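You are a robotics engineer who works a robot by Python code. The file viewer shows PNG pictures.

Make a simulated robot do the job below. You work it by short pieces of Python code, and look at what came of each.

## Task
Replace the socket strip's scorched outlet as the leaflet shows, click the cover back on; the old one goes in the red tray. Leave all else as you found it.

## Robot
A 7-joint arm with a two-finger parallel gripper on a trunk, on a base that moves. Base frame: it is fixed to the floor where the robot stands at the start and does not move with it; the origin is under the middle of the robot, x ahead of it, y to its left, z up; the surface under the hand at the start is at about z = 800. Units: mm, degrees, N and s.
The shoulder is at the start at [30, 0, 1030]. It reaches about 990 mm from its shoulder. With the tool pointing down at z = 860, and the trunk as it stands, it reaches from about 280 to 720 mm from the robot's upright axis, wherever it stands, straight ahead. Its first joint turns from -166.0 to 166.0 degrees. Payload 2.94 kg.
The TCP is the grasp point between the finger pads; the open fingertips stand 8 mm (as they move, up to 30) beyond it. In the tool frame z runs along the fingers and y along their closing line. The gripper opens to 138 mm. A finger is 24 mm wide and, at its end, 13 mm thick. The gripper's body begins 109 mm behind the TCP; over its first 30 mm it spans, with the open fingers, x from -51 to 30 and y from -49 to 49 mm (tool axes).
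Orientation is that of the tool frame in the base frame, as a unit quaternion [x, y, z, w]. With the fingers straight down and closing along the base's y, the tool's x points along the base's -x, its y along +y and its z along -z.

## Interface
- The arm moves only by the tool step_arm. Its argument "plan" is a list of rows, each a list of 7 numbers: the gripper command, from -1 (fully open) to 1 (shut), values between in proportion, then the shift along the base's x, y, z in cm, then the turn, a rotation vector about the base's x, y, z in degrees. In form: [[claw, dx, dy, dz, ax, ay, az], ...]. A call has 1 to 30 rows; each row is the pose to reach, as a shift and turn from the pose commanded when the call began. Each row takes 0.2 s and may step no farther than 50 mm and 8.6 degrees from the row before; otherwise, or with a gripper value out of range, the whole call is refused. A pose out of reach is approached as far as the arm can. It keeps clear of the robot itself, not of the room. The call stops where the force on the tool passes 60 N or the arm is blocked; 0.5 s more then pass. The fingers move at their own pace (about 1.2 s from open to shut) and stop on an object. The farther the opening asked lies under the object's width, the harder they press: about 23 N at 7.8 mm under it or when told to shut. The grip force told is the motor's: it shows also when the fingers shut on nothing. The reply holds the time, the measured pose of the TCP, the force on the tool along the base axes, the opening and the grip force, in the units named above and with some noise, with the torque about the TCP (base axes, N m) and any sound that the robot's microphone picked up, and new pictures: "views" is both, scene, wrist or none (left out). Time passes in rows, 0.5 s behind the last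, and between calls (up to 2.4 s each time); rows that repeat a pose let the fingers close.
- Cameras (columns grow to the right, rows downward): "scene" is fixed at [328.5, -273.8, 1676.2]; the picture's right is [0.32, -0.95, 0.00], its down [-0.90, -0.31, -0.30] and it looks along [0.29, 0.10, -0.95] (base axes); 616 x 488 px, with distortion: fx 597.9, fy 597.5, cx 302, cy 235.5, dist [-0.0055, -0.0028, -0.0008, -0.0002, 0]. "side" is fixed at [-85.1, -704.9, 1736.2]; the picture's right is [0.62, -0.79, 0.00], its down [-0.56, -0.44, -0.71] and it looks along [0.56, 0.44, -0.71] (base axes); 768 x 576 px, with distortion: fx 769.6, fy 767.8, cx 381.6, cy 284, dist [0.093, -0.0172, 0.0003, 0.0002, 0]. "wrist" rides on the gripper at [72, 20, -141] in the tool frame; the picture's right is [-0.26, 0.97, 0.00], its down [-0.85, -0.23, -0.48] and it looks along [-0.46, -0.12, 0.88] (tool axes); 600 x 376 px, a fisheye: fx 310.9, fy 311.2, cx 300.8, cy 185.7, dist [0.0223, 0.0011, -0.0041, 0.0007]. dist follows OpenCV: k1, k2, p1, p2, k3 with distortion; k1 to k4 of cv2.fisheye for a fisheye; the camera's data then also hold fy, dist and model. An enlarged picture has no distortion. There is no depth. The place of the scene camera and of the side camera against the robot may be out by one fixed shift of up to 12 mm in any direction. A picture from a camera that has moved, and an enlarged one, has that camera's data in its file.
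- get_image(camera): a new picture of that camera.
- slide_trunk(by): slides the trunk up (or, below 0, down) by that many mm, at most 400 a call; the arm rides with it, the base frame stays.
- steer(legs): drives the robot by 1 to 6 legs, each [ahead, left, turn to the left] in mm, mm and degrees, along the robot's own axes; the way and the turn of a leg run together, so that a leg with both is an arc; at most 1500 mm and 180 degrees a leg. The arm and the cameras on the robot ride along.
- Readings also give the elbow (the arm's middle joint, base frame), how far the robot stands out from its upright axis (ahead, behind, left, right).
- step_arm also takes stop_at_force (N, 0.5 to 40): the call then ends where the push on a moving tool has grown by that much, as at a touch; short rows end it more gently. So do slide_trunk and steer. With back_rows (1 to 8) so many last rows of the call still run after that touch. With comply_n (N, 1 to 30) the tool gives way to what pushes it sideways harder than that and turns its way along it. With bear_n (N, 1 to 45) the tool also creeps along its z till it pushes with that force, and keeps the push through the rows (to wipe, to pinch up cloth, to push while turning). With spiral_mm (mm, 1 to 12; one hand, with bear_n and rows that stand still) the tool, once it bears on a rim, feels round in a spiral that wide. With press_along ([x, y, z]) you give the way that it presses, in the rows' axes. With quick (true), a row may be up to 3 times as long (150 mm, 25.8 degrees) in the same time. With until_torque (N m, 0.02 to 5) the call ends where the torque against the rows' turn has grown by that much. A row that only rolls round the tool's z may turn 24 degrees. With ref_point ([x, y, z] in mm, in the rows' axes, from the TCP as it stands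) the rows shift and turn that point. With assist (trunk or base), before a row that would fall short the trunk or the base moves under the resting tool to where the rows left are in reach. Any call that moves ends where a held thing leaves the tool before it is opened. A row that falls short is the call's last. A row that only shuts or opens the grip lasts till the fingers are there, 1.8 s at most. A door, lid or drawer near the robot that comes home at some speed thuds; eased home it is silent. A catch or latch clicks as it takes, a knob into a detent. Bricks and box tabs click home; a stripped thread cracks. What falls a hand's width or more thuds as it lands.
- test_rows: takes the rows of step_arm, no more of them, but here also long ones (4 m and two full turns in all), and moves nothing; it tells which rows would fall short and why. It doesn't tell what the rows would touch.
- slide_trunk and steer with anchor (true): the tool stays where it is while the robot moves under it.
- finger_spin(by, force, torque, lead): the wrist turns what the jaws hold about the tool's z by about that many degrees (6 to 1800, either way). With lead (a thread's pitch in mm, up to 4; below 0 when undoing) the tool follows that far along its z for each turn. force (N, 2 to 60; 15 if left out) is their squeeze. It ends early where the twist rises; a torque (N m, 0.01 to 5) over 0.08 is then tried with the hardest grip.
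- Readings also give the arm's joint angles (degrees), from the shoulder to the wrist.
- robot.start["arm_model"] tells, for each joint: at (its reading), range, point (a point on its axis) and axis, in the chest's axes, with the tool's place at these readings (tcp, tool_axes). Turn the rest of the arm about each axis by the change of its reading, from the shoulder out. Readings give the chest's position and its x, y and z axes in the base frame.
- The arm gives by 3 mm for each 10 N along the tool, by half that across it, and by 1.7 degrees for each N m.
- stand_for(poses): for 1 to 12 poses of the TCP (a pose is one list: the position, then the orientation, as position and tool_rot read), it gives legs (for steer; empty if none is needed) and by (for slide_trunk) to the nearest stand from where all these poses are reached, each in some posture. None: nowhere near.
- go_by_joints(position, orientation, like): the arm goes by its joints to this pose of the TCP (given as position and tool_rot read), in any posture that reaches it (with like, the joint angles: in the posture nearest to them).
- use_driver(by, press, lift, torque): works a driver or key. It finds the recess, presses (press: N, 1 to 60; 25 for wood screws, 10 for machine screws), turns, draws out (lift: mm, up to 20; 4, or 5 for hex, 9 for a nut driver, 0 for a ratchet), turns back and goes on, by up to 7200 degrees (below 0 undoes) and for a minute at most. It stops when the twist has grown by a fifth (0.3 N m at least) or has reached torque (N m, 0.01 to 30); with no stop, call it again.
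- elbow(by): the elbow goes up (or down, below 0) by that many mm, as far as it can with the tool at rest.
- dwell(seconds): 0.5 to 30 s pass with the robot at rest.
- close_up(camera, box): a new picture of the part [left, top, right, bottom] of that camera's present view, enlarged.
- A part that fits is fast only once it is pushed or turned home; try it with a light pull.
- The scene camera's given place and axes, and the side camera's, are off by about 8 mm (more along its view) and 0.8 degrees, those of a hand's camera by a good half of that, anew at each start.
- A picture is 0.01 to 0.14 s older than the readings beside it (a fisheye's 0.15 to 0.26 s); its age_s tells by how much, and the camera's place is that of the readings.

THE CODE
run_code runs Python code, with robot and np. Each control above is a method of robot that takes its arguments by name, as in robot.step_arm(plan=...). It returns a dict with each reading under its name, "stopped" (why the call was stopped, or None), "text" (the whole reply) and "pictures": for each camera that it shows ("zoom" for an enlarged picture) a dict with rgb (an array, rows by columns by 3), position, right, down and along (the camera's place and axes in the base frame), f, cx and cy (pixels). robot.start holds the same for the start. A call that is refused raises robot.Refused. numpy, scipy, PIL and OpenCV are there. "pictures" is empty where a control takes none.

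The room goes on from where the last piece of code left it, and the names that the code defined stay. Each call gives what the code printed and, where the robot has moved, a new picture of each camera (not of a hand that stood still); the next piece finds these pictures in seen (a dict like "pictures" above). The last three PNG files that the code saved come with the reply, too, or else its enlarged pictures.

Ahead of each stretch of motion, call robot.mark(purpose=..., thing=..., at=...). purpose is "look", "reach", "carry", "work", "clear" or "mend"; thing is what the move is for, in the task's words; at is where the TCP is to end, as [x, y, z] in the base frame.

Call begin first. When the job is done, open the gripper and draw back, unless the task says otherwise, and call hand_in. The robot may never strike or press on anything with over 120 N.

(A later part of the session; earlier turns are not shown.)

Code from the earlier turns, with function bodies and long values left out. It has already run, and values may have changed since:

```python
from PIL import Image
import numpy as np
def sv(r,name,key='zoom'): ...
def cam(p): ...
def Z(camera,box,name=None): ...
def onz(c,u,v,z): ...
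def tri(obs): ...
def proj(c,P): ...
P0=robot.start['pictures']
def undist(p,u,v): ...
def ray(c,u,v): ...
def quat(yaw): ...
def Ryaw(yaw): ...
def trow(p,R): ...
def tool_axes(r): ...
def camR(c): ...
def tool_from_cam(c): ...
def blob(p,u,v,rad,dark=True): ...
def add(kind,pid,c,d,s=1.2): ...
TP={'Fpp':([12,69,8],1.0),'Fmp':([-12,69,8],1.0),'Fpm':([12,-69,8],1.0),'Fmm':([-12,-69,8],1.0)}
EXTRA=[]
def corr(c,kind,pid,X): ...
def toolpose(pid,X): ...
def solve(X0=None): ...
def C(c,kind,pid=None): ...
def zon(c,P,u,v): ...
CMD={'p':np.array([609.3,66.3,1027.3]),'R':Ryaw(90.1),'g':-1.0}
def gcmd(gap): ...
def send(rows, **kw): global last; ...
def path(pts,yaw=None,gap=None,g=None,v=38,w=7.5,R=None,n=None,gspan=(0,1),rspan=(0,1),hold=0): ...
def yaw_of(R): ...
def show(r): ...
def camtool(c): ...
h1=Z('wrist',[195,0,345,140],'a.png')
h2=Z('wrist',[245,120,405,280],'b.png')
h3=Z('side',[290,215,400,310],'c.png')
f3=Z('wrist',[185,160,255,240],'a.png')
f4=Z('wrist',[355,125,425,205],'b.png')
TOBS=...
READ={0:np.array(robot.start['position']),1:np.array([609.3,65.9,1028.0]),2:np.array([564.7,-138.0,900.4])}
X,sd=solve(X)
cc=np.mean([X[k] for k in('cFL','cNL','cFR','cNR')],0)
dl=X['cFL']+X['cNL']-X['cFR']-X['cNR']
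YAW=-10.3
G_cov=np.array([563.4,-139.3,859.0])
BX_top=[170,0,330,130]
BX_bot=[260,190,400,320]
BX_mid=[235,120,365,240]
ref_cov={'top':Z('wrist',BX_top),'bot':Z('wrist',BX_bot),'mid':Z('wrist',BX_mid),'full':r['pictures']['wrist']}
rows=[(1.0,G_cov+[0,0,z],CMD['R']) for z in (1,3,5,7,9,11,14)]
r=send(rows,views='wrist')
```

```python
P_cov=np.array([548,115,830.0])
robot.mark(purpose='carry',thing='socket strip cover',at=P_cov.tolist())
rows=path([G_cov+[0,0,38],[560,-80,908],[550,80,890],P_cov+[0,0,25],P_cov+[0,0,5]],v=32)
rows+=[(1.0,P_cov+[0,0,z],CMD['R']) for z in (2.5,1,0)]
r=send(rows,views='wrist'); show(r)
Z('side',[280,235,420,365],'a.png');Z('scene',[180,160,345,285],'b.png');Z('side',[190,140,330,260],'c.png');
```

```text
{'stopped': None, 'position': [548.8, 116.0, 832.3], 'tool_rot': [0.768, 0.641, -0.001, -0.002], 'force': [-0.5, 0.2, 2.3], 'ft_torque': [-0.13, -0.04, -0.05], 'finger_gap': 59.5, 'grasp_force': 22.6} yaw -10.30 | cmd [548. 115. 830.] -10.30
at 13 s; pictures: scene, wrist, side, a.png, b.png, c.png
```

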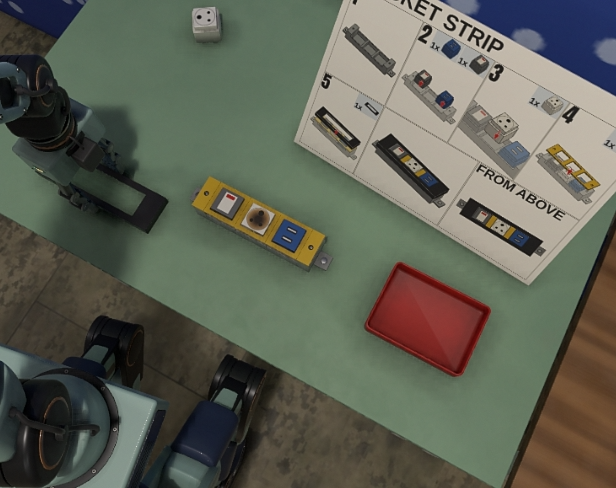

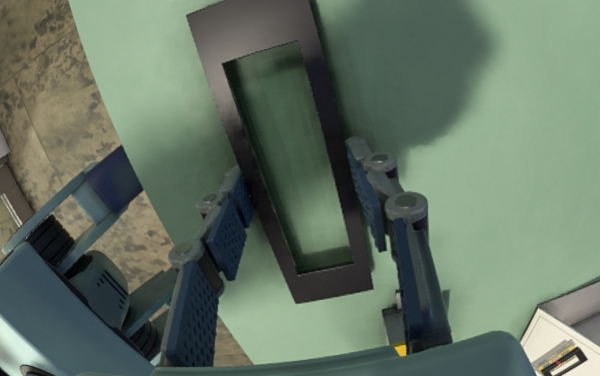

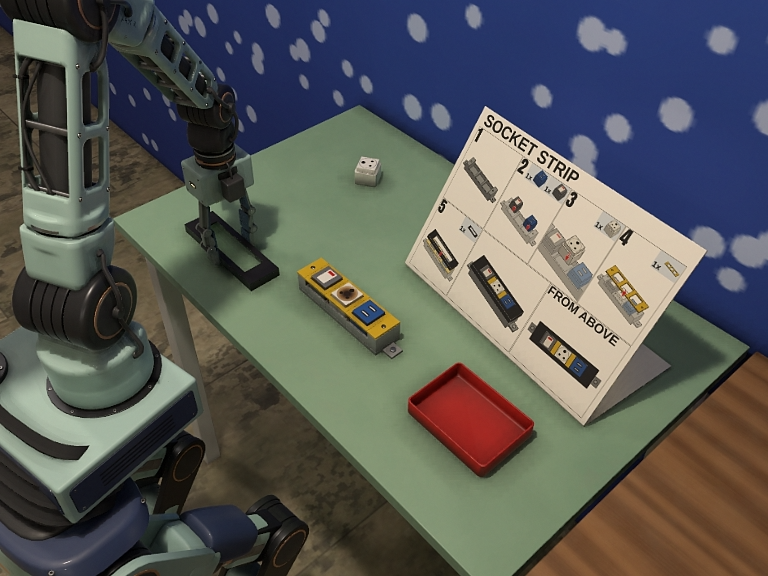

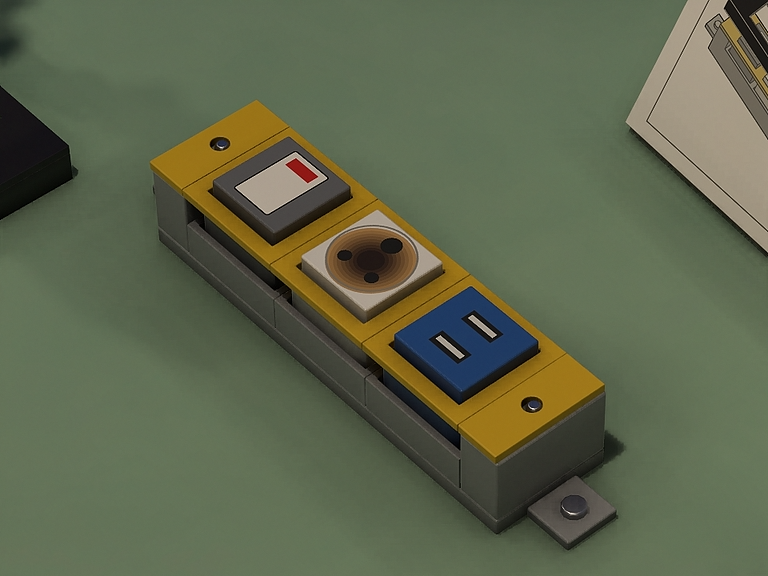

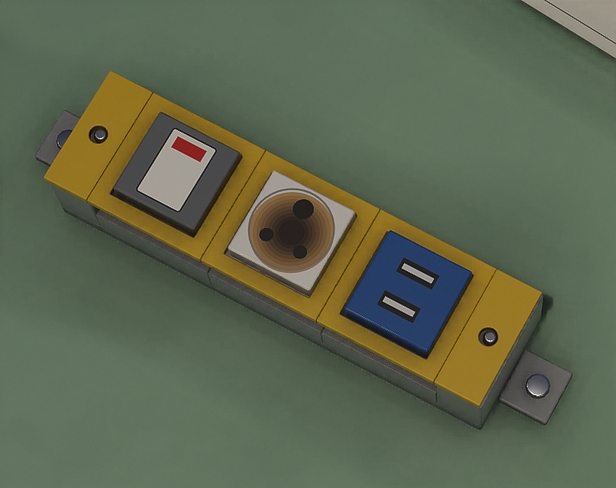

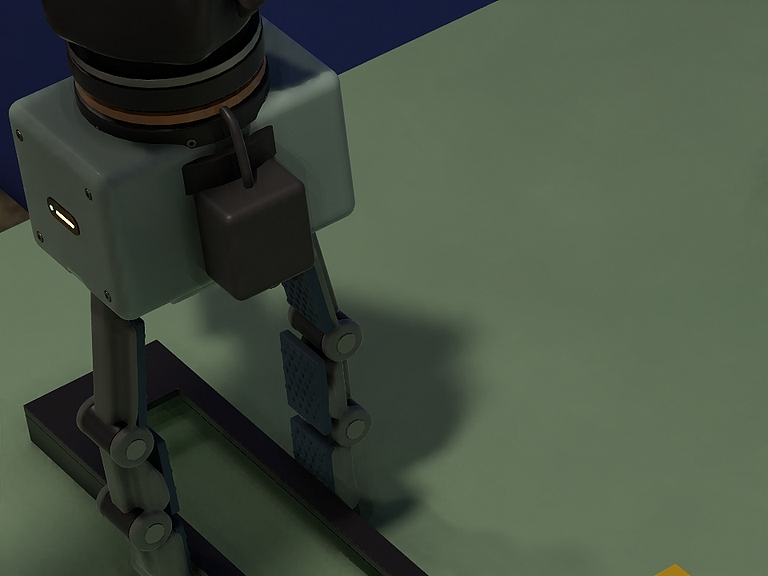

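```python
ref_cov['park']=r['pictures']['wrist']; print(camtool(r['pictures']['wrist']))
d3=Z('side',[280,235,420,365]);s3=Z('scene',[180,160,345,285])
d4=Z('side',[335,285,415,365],'a.png'); d5=Z('side',[290,250,360,320],'b.png'); s4=Z('scene',[235,195,335,280],'c.png')
D3=C(d3,'side');S3=C(s3,'scene')
ret={}
for k,(a,b) in dict(FL=((111,71),(257,100)),NL=((44,178),(149,164)),NR=((479,406),(496,458)),FR=((544,293),(605,386)),pL=((100,134),(221,144)),pR=((490,337),(534,405)),oB=((303,208),(392,245))).items():
    ret[k]=tri([(S3,*a),(D3,*b)]);print(k,ret[k])
cc=np.mean([ret[k][0] for k in('FL','NL','FR','NR')],0); dl=ret['FL'][0]+ret['NL'][0]-ret['FR'][0]-ret['NR'][0]; print(cc,np.degrees(np.arctan2(dl[1],dl[0]))-90,np.linalg.norm(dl)/2,np.linalg.norm(ret['FL'][0]+ret['FR'][0]-ret['NL'][0]-ret['NR'][0])/2)
```

```text
(array([549.69, 115.82, 829.89]), np.float64(-10.51), array([-0.13, -0.02]))
FL (array([605.8 , -46.57, 840.26]), [0.0, 0.0])
NL (array([555.37, -36.93, 838.68]), [0.1, 0.1])
NR (array([ 520.73, -229.5 ,  839.84]), [0.1, 0.1])
FR (array([ 571.15, -239.23,  839.99]), [0.4, 0.4])
pL (array([579.26, -51.82, 840.03]), [0.1, 0.1])
pR (array([ 547.97, -225.04,  840.29]), [0.1, 0.1])
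oB (array([ 573.41, -139.95,  846.08]), [0.1, 0.1])
[ 563.26 -138.06  839.69] -10.195578838723435 195.70258226862558 51.35327613419947
at 13 s; pictures: a.png, b.png, c.png
```

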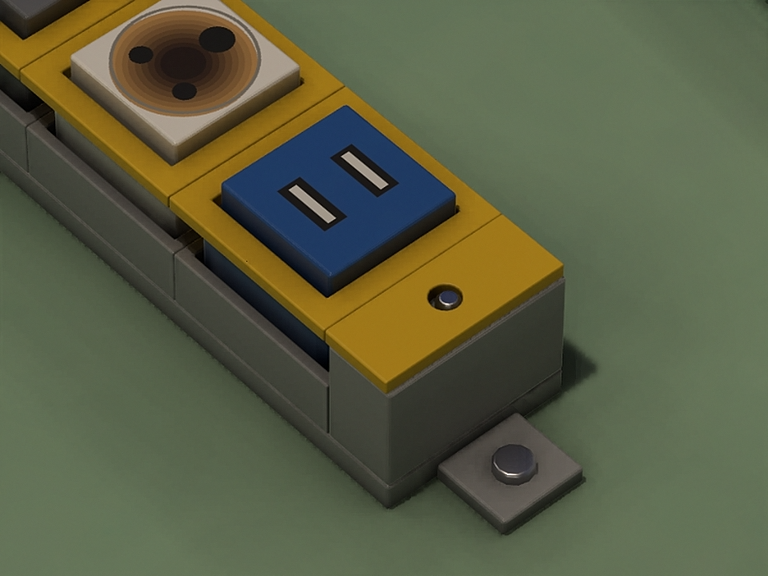

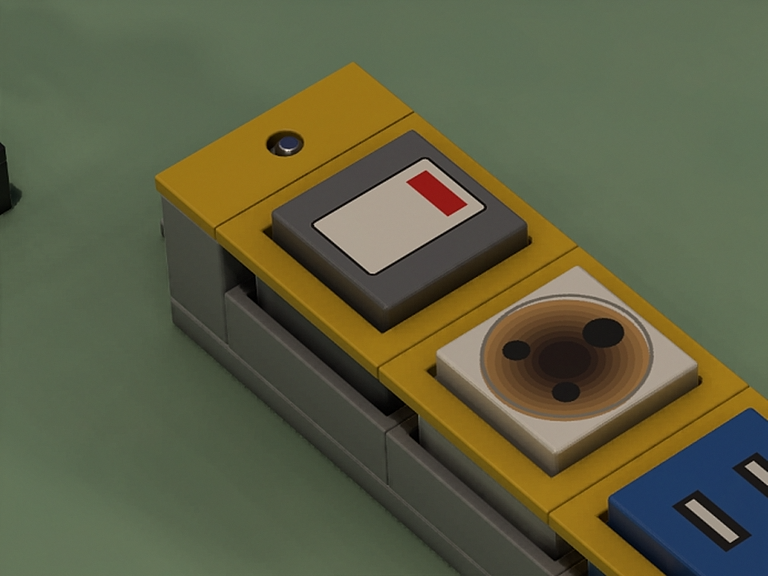

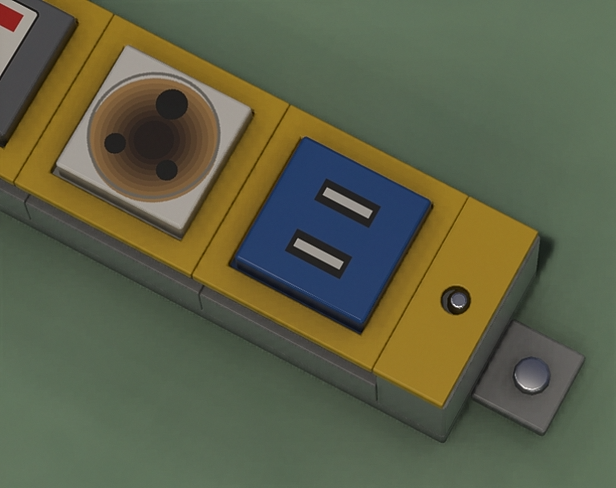

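```python
robot.mark(purpose='clear',thing='socket strip cover',at=(P_cov+[0,0,35]).tolist())
rows=[(gcmd(70),P_cov,CMD['R'])]
r=send(rows); 
G_ret=np.array([563.4,-139.1,860.0])
robot.mark(purpose='reach',thing='yellow retainer',at=G_ret.tolist())
rows=path([P_cov+[0,0,35],[551,70,890],[561,-105,900],G_ret+[0,0,25],G_ret],gap=64,v=32,gspan=(0.3,0.7))
rows+=[(1.0,G_ret,CMD['R'])]*2
r=send(rows,views='wrist'); show(r); print(camtool(r['pictures']['wrist']))
ref_ret={'top':Z('wrist',BX_top,'a.png'),'bot':Z('wrist',BX_bot,'b.png'),'mid':Z('wrist',BX_mid),'full':r['pictures']['wrist']}
Z('side',[290,235,400,335],'c.png');
```

```text
{'stopped': None, 'position': [565.6, -136.7, 860.9], 'tool_rot': [0.768, 0.64, 0.001, 0.001], 'force': [0.5, -1.2, 0.9], 'ft_torque': [-0.02, -0.02, 0.0], 'finger_gap': 51.6, 'grasp_force': 22.6} yaw -10.39 | cmd [ 563.4 -139.1  860. ] -10.30
['mean force: [0.0, 0.16, -0.1]']
(array([ 563.4 , -137.32,  859.28]), np.float64(-10.48), array([-0.02, -0.14]))
at 18 s; pictures: scene, wrist, side, a.png, b.png, c.png
```

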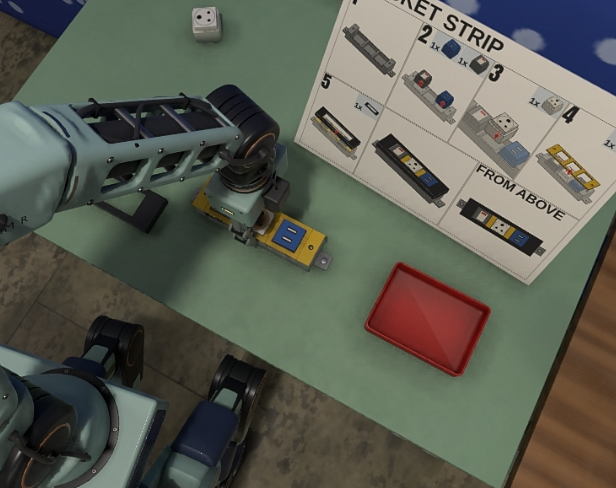

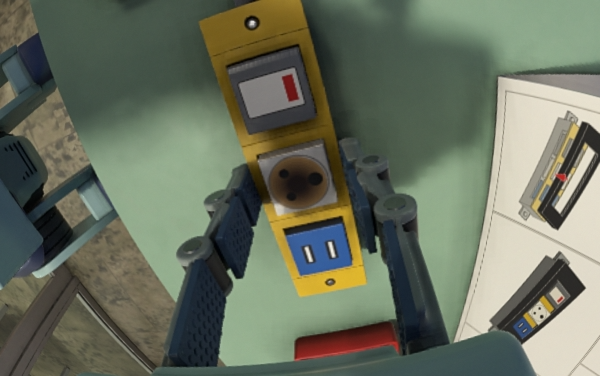

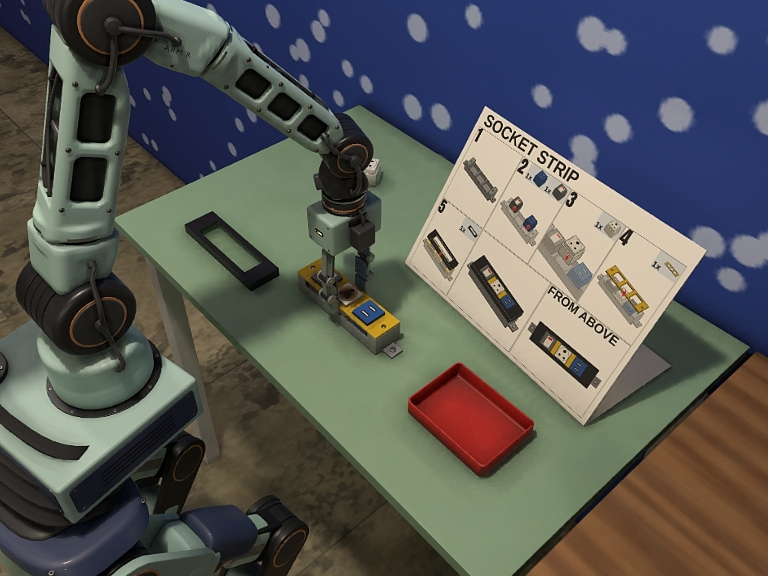

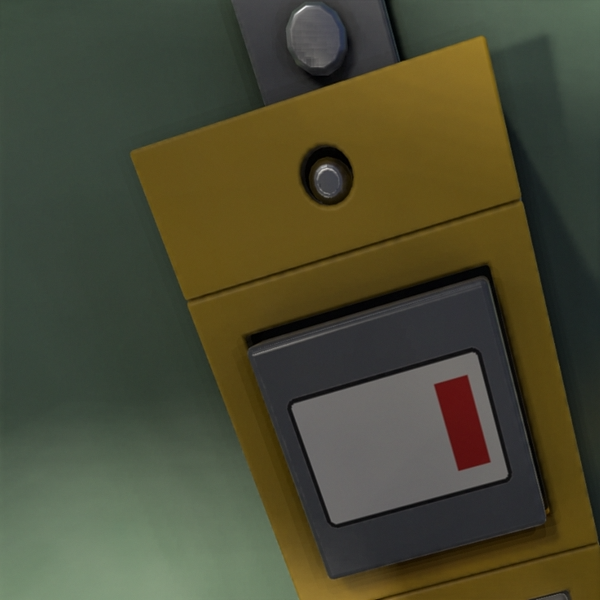

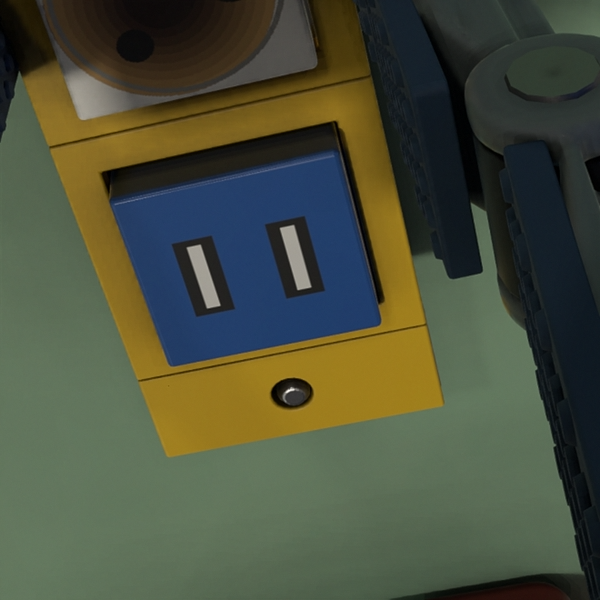

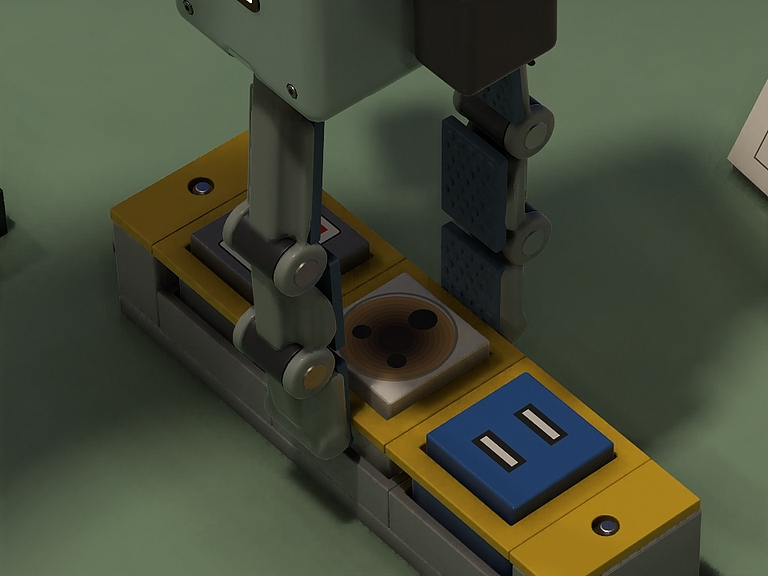

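```python
robot.mark(purpose='carry',thing='yellow retainer',at=[548,115,839])
rows=[(1.0,G_ret+[0,0,z],CMD['R']) for z in (1.5,4,8,13,19,25)]
r=send(rows,views='wrist'); show(r); print(camtool(r['pictures']['wrist']))
ref_ret['up_top']=Z('wrist',BX_top,'a.png');ref_ret['up_bot']=Z('wrist',BX_bot,'b.png');ref_ret['up_full']=r['pictures']['wrist']
Z('side',[280,225,420,365],'c.png');
```

```text
{'stopped': None, 'position': [563.9, -137.0, 886.3], 'tool_rot': [0.768, 0.64, 0.001, 0.003], 'force': [0.0, 0.8, -0.7], 'ft_torque': [-0.04, 0.03, 0.0], 'finger_gap': 51.6, 'grasp_force': 22.4} yaw -10.39 | cmd [ 563.4 -139.1  885. ] -10.30
(array([ 564.14, -137.91,  884.3 ]), np.float64(-10.5), array([ 0.13, -0.15]))
at 20 s; pictures: scene, wrist, side, a.png, b.png, c.png
```

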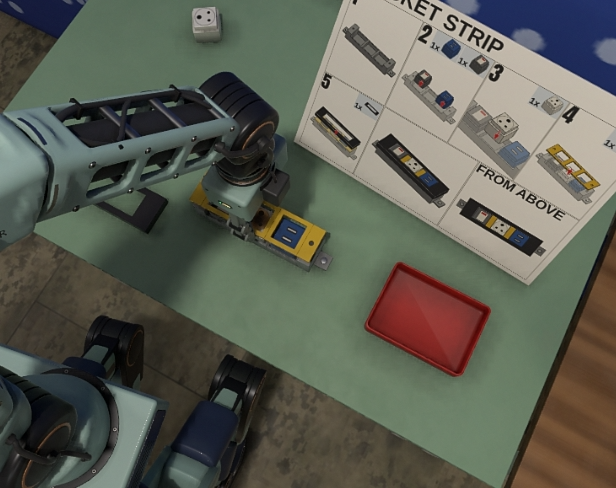

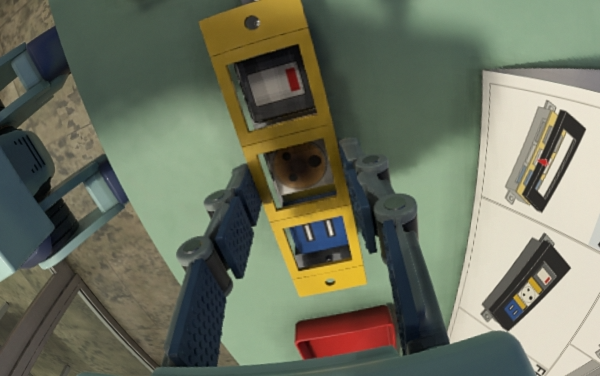

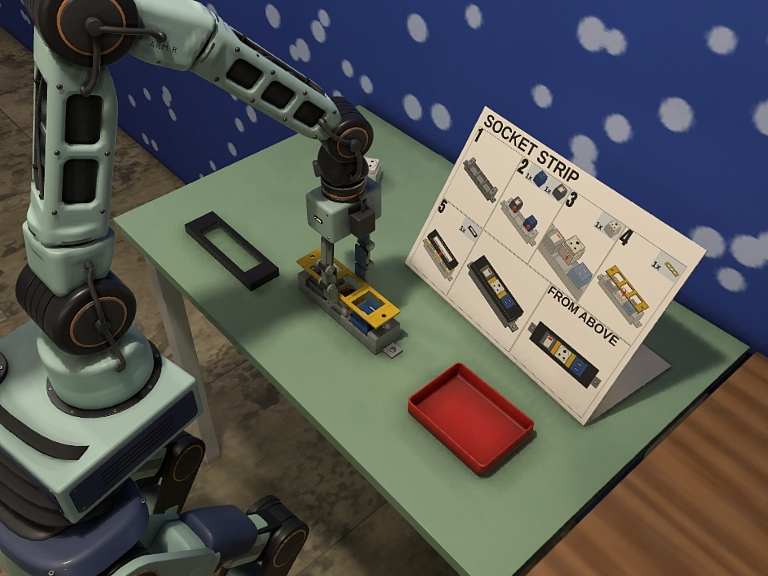

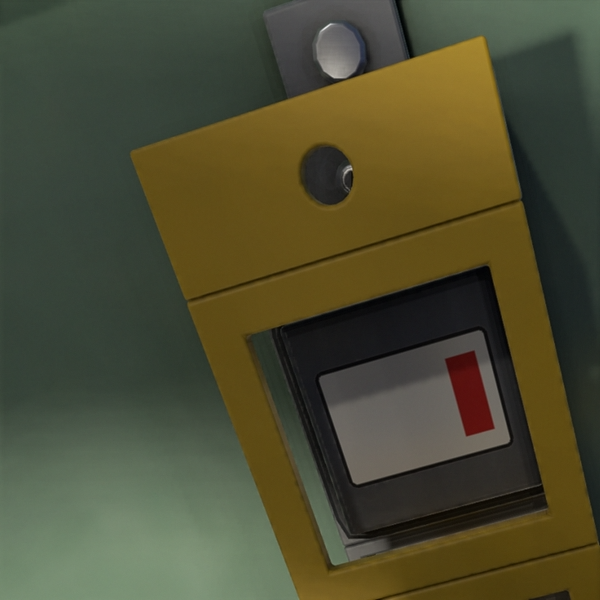

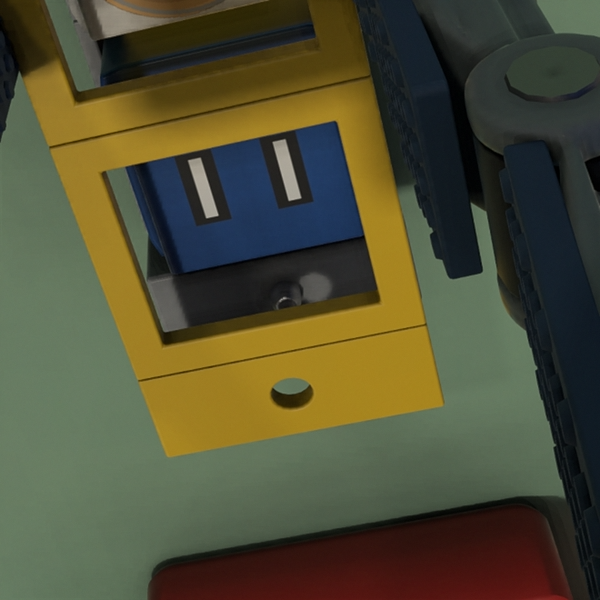

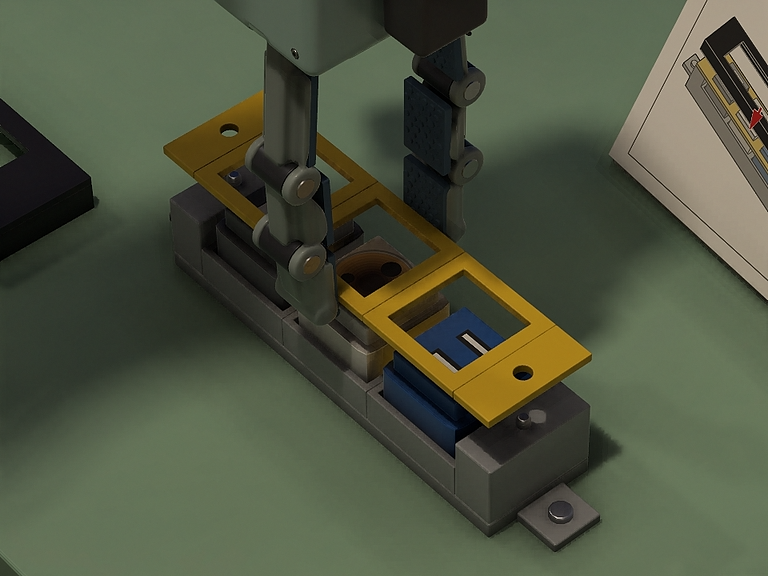

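```python
P_ret=np.array([548,115,839.3])
robot.mark(purpose='carry',thing='yellow retainer',at=P_ret.tolist())
rows=path([[560,-90,897],[550,85,885],P_ret+[0,0,28],P_ret+[0,0,12]],yaw=79.7,v=30,w=7.8,rspan=(0.03,0.9))
rows+=[(1.0,P_ret+[0,0,z],Ryaw(79.7)) for z in (7,3.5,1.2,0)]
print(len(rows))
r=send(rows,views='wrist'); show(r); print(camtool(r['pictures']['wrist']))
Z('side',[170,190,300,300],'a.png');d6=Z('side',[290,245,410,365],'b.png');s6=Z('scene',[180,160,345,285],'c.png')
```

```text
21
{'stopped': None, 'position': [550.7, 115.2, 841.1], 'tool_rot': [0.09, 0.996, 0.001, -0.001], 'force': [0.3, 0.3, -0.6], 'ft_torque': [-0.04, -0.03, -0.04], 'finger_gap': 51.6, 'grasp_force': 22.5} yaw 79.67 | cmd [548.  115.  839.3] 79.70
(array([549.71, 116.23, 840.4 ]), np.float64(79.65), array([0.03, 0.06]))
at 24 s; pictures: scene, wrist, side, a.png, b.png, c.png
```

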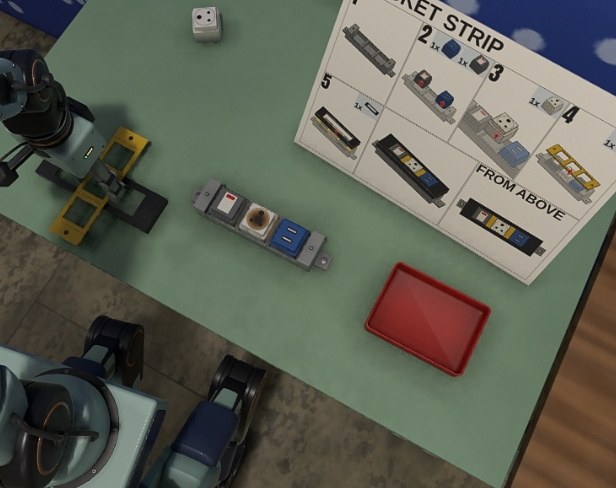

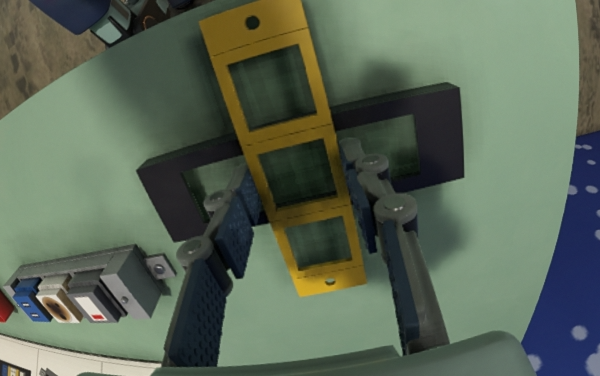

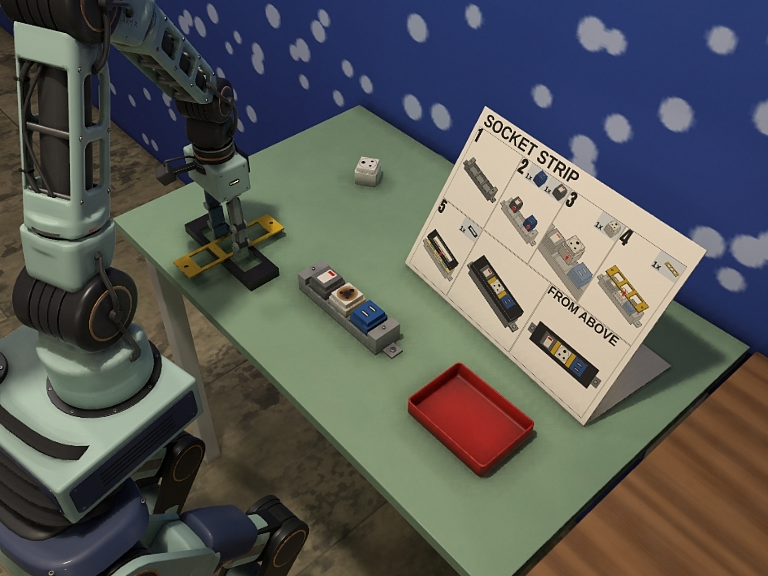

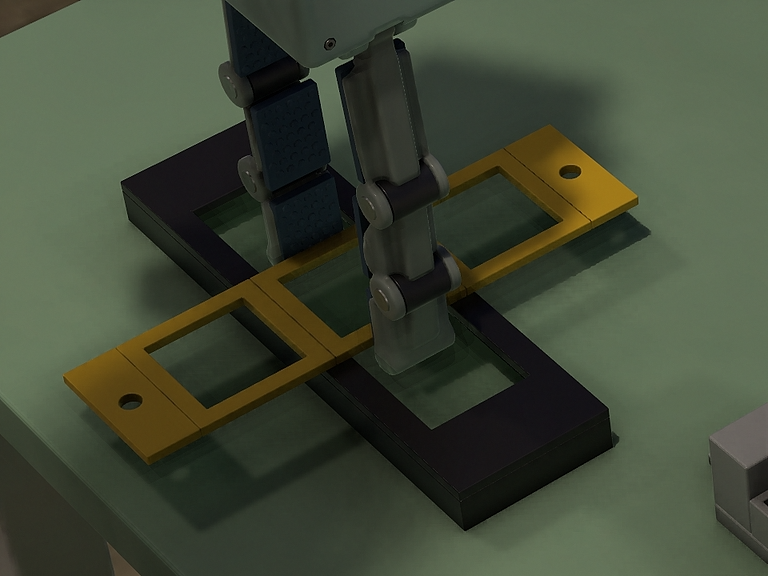

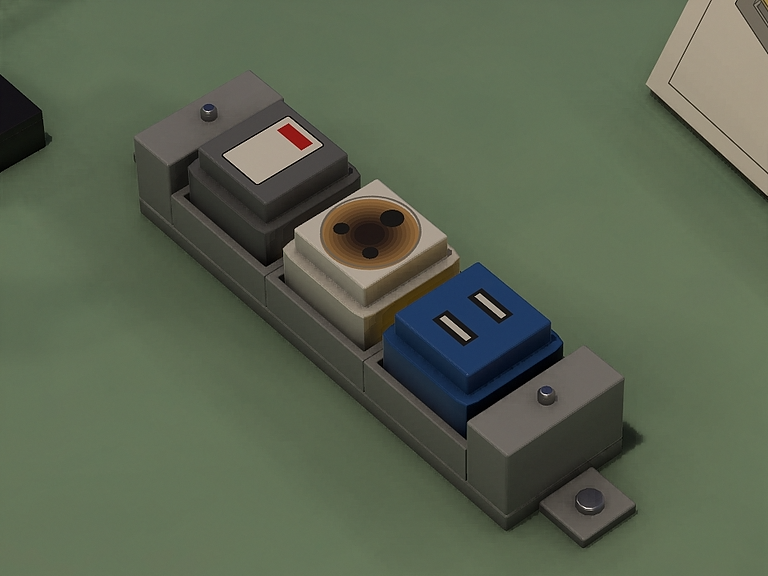

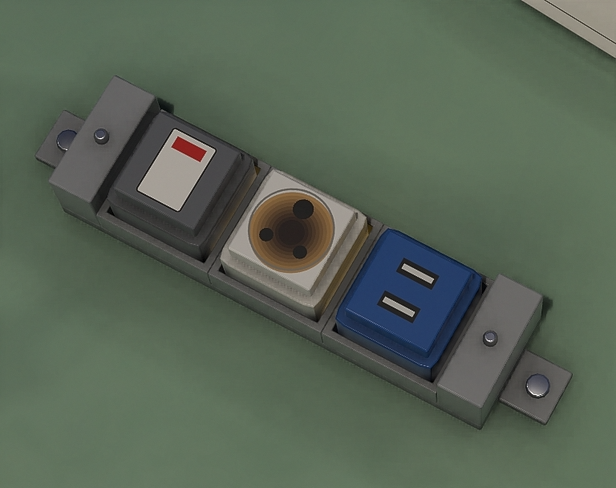

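```python
P_ret=np.array([548,115,838.2])
r=send([(1.0,P_ret,Ryaw(79.7))],views='wrist'); show(r)
d7=Z('side',[320,272,375,327],'a.png');s7=Z('scene',[230,190,290,245],'b.png'); ref_ret['park']=r['pictures']['wrist']
ux=np.array([np.cos(np.radians(YAW)),np.sin(np.radians(YAW)),0]);uy=np.array([-ux[1],ux[0],0]);SC=np.array([563.5,-138.8,0])
def loc(P): q=np.array(P)-SC; return np.array([q@ux,q@uy,q[2]])
def onplane(c,u,v,n,P):
    o,d=ray(c,u,v);return o+d*((np.array(P)-o)@n)/(d@n)
D6=C(d6,'side');S6=C(s6,'scene')
print('wall top',loc(onplane(D6,266,275,ux,SC-25.7*ux)),loc(onplane(D6,364,362,ux,SC-25.7*ux)),'floor seam',loc(onplane(D6,266,306,ux,SC-25.7*ux)))
for k,(a,b) in dict(FL=((273,171),(374,180)),NL=((228,249),(295,231)),NR=((311,290),(365,290)),FR=((355,212),(447,237))).items(): print(k,loc(tri([(S6,*a),(D6,*b)])[0]))
```

```text
{'stopped': None, 'position': [550.8, 115.2, 840.6], 'tool_rot': [0.09, 0.996, 0.002, 0.0], 'force': [-0.2, 0.0, 1.5], 'ft_torque': [0.05, -0.09, -0.04], 'finger_gap': 51.6, 'grasp_force': 22.9} yaw 79.67 | cmd [548.  115.  838.2] 79.70
wall top [-25.7   25.34 823.31] [-25.7  -26.28 822.2 ] floor seam [-25.7   26.41 807.13]
FL [ 17.65  19.   845.07]
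NL [-18.2   18.14 845.07]
NR [-17.6  -18.21 844.89]
FR [ 18.29 -17.8  845.28]
at 25 s; pictures: scene, wrist, side, a.png, b.png
```

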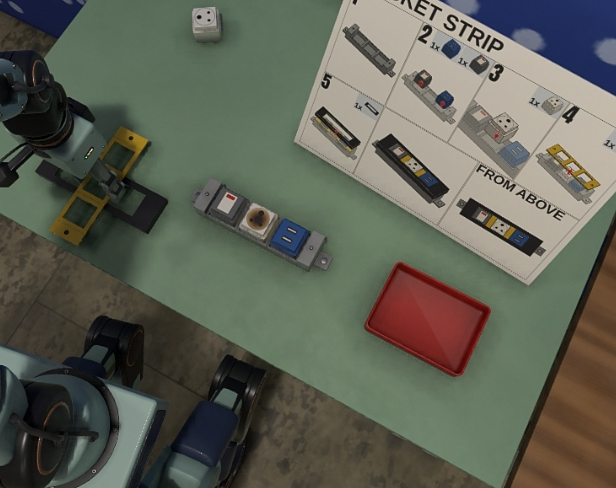

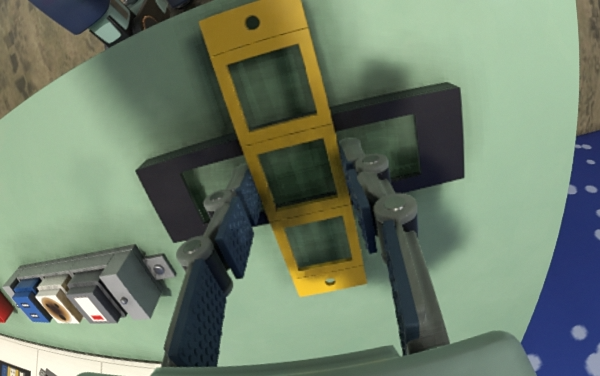

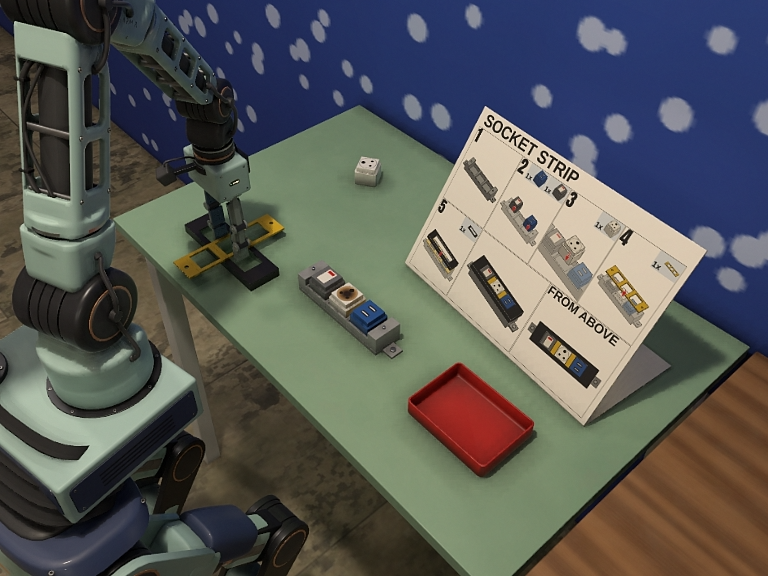

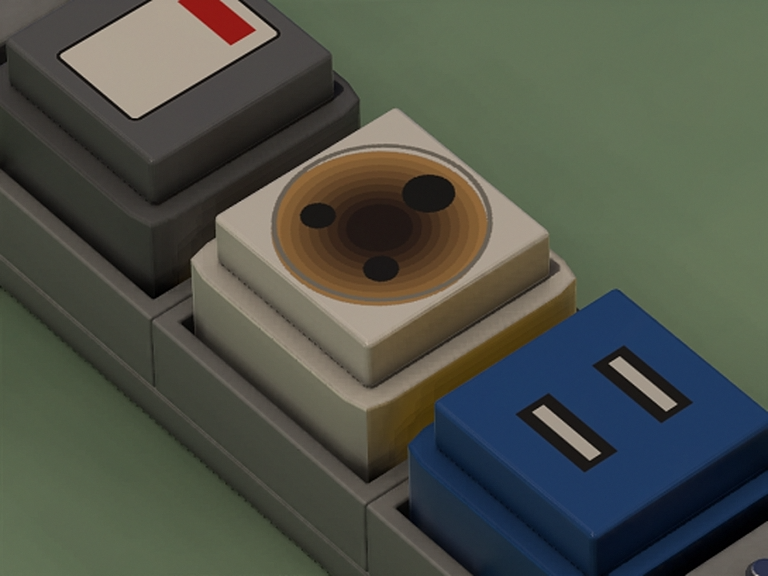

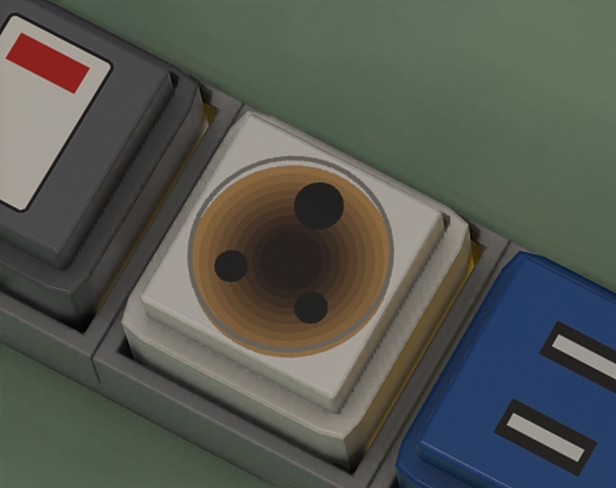

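```python
robot.mark(purpose='clear',thing='yellow retainer',at=(P_ret+[0,0,30]).tolist())
r=send([(gcmd(62),P_ret,Ryaw(79.7))])
G_old=np.array([563.4,-139.3,856.0])
robot.mark(purpose='reach',thing='scorched outlet',at=G_old.tolist())
rows=path([P_ret+[0,0,28],[551,75,888],[561,-105,900],G_old+[0,0,28],G_old],yaw=YAW,gap=57,v=32,w=7.8,gspan=(0.3,0.7),rspan=(0.09,0.88))
rows+=[(1.0,G_old,Ryaw(YAW))]*2
print(len(rows))
r=send(rows,views='wrist'); show(r); print(camtool(r['pictures']['wrist']))
ref_old={'top':Z('wrist',BX_top),'bot':Z('wrist',BX_bot),'mid':Z('wrist',BX_mid,'a.png'),'full':r['pictures']['wrist']}
Z('side',[290,235,400,335],'b.png');Z('side',[170,190,300,300],'c.png');
```

```text
21
{'stopped': None, 'position': [564.2, -139.1, 857.0], 'tool_rot': [0.767, 0.642, 0.002, 0.0], 'force': [0.3, 0.7, -0.1], 'ft_torque': [0.02, 0.01, 0.0], 'finger_gap': 44.4, 'grasp_force': 22.7} yaw -10.14 | cmd [ 563.4 -139.3  856. ] -10.30
['mean force: [-0.29, 0.23, 0.14]']
(array([ 565.14, -139.15,  855.55]), np.float64(-10.24), array([ 0.13, -0.02]))
at 31 s; pictures: scene, wrist, side, a.png, b.png, c.png
```

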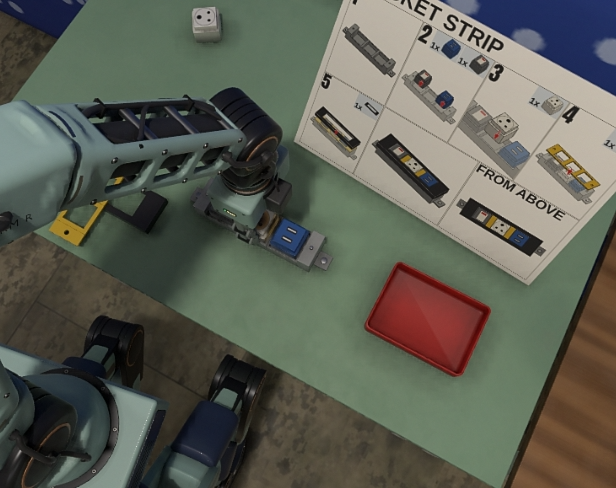

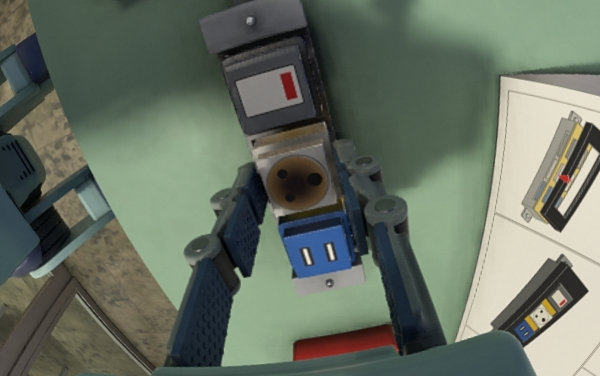

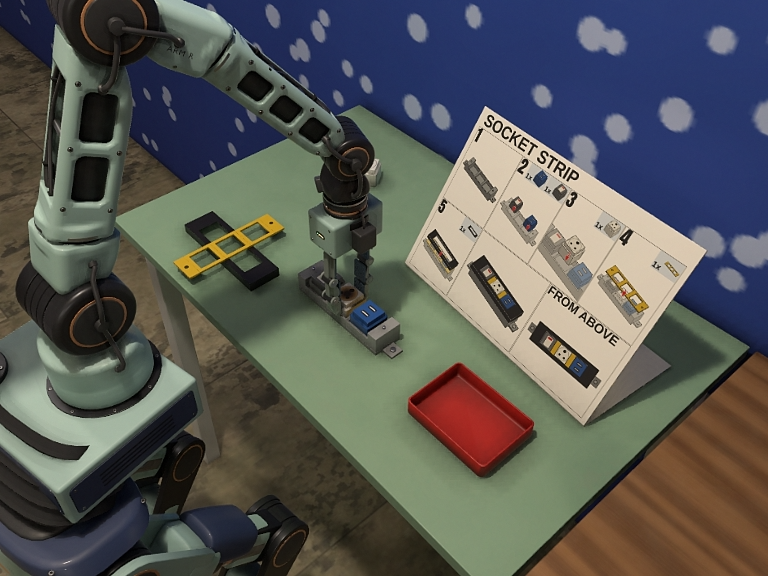

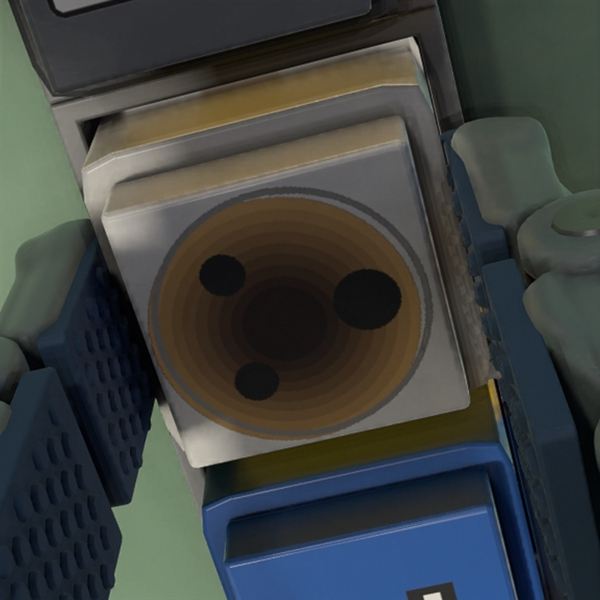

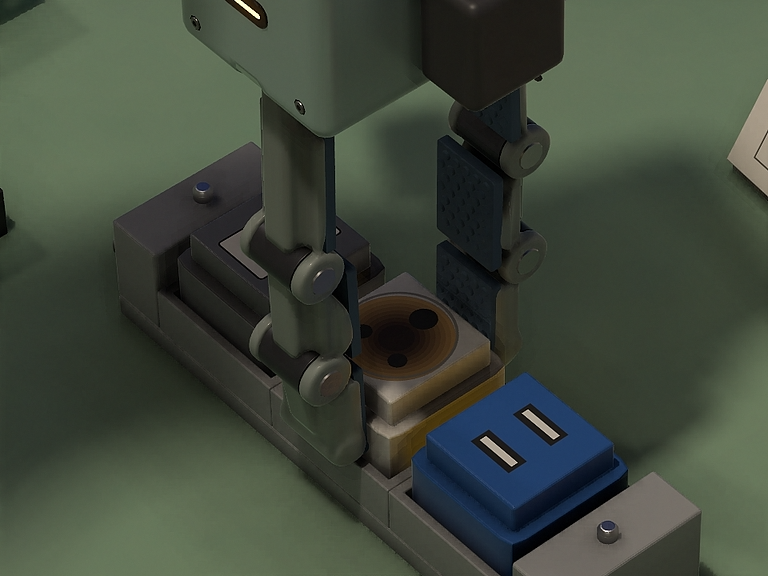

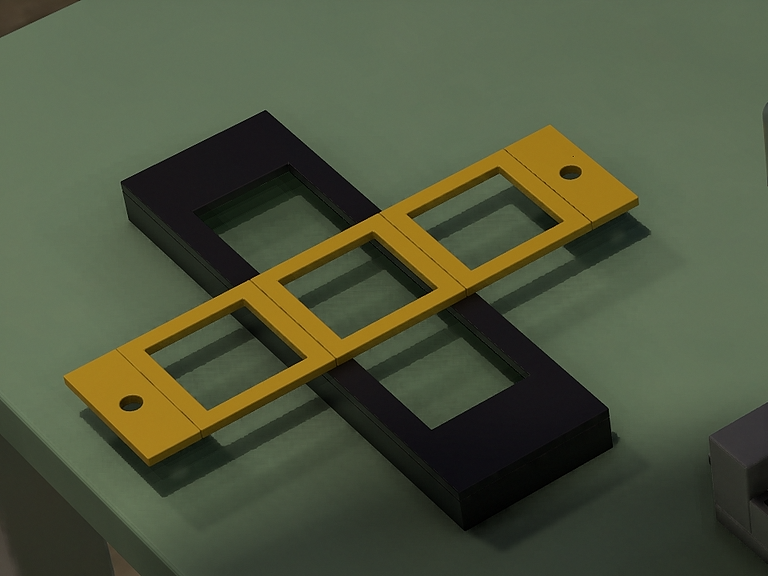

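```python
Sf=C(P0['scene'],'scene');Df=C(P0['side'],'side')
tr=[tri([(Sf,*a),(Df,*b)]) for a,b in (((399,262),(459,362)),((491,309),(535,422)),((460,377),(481,472)),((364,325),(407,401)))]
print(tr); TR=np.mean([t[0] for t in tr],0); print(TR)
print('leaflet',tri([(Sf,295,143),(Df,405,263)]),tri([(Sf,528,285),(Df,584,424)]))
robot.mark(purpose='work',thing='scorched outlet',at=(G_old+[0,0,24]).tolist())
rows=[(1.0,G_old+[0,0,z],CMD['R']) for z in (1.5,4,7,11,15,19,24)]
r=send(rows,views='wrist'); show(r)
ref_old['up']=Z('wrist',BX_mid,'a.png');Z('side',[290,235,400,335],'b.png');
```

```text
[(array([ 569.1 , -351.67,  829.89]), [0.5, 0.5]), (array([ 543.54, -494.33,  831.64]), [0.2, 0.2]), (array([ 438.39, -476.46,  819.94]), [1.9, 1.9]), (array([ 467.12, -330.05,  822.58]), [0.1, 0.1])]
[ 504.54 -413.13  826.02]
leaflet (array([ 711.65, -145.27,  807.41]), [0.2, 0.2]) (array([ 601.87, -544.4 ,  806.5 ]), [0.2, 0.2])
{'stopped': None, 'position': [563.2, -138.1, 880.1], 'tool_rot': [0.767, 0.642, 0.003, 0.0], 'force': [0.0, 0.1, -0.6], 'ft_torque': [0.0, 0.04, 0.03], 'finger_gap': 44.4, 'grasp_force': 22.7} yaw -10.14 | cmd [ 563.4 -139.3  880. ] -10.30
at 32 s; pictures: scene, wrist, side, a.png, b.png
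```

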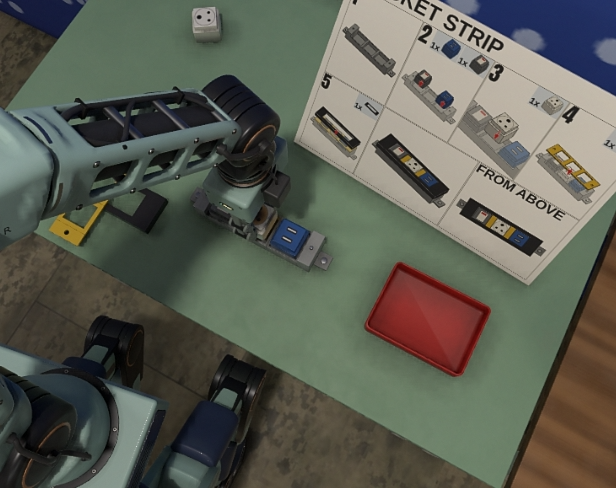

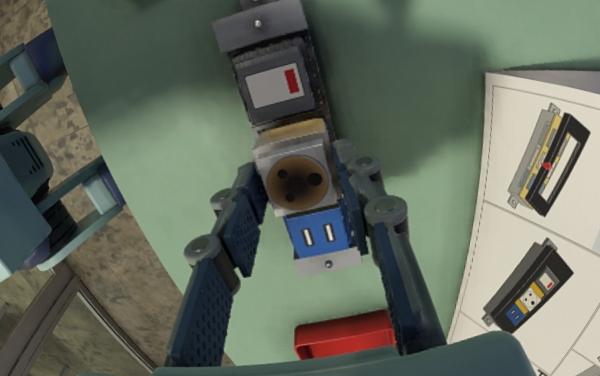

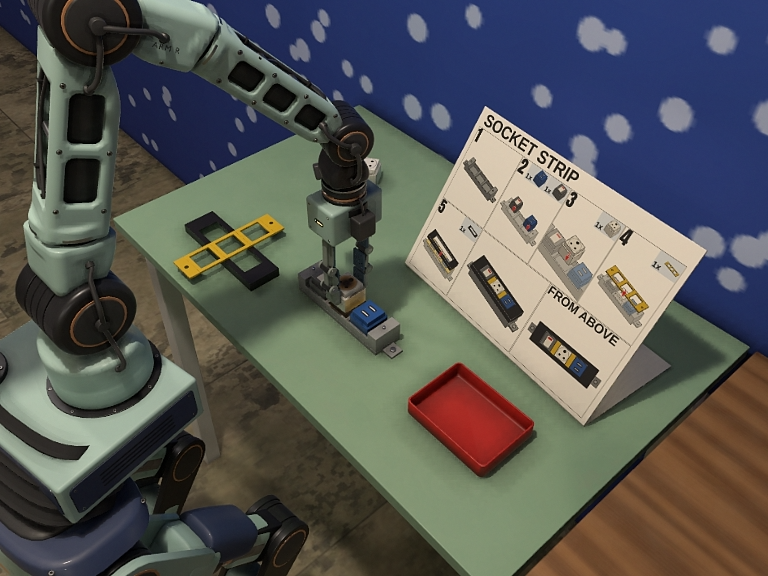

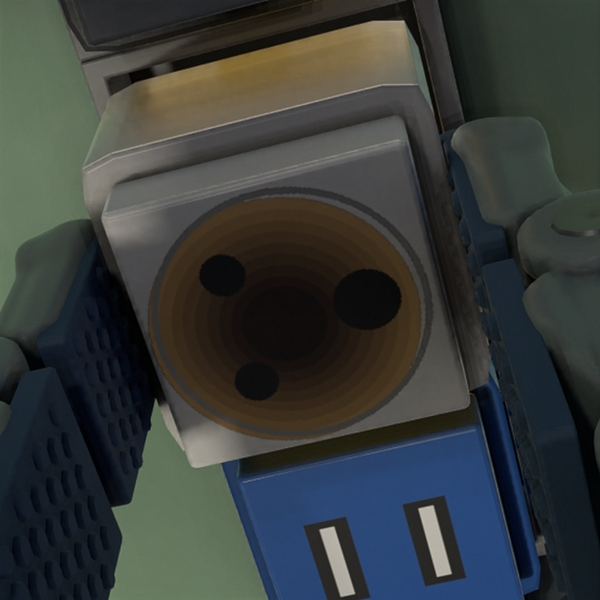

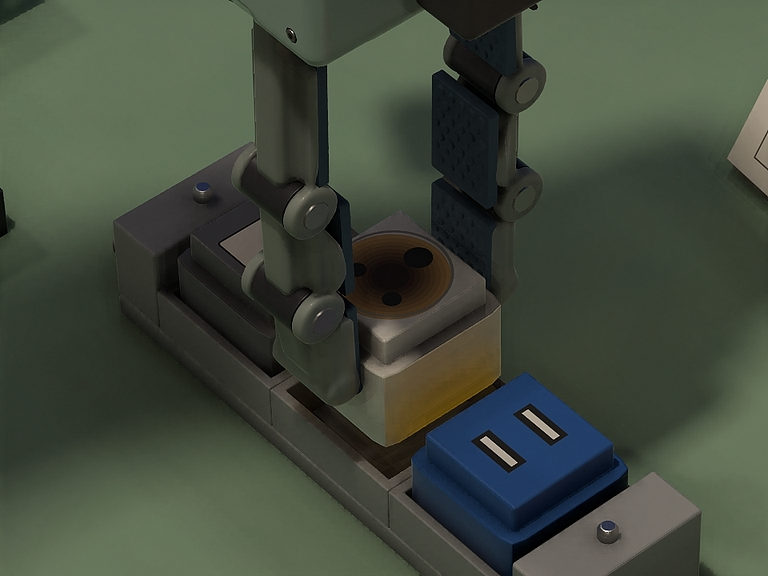

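```python
P_old=np.array([503,-411,851.5])
robot.mark(purpose='carry',thing='scorched outlet',at=P_old.tolist())
rows=path([G_old+[0,0,52],[555,-180,920],[510,-380,905],P_old+[0,0,30],P_old+[0,0,9]],v=32)
rows+=[(1.0,P_old+[0,0,z],CMD['R']) for z in (4.5,1.5,0)]
r=send(rows,views='wrist'); show(r); print(r['joint angles'])
Z('side',[400,340,545,480],'a.png');s8=Z('scene',[215,180,305,255],'b.png');d8=Z('side',[310,265,385,335],'c.png')
```

```text
{'stopped': None, 'position': [503.7, -411.1, 853.0], 'tool_rot': [0.767, 0.642, 0.002, 0.0], 'force': [0.4, -0.2, -0.3], 'ft_torque': [0.01, 0.0, 0.03], 'finger_gap': 44.4, 'grasp_force': 22.6} yaw -10.14 | cmd [ 503.  -411.   851.5] -10.30
[39.1, 32.0, -20.9, 99.3, 14.3, 51.3, 34.2]
at 37 s; pictures: scene, wrist, side, a.png, b.png, c.png
```

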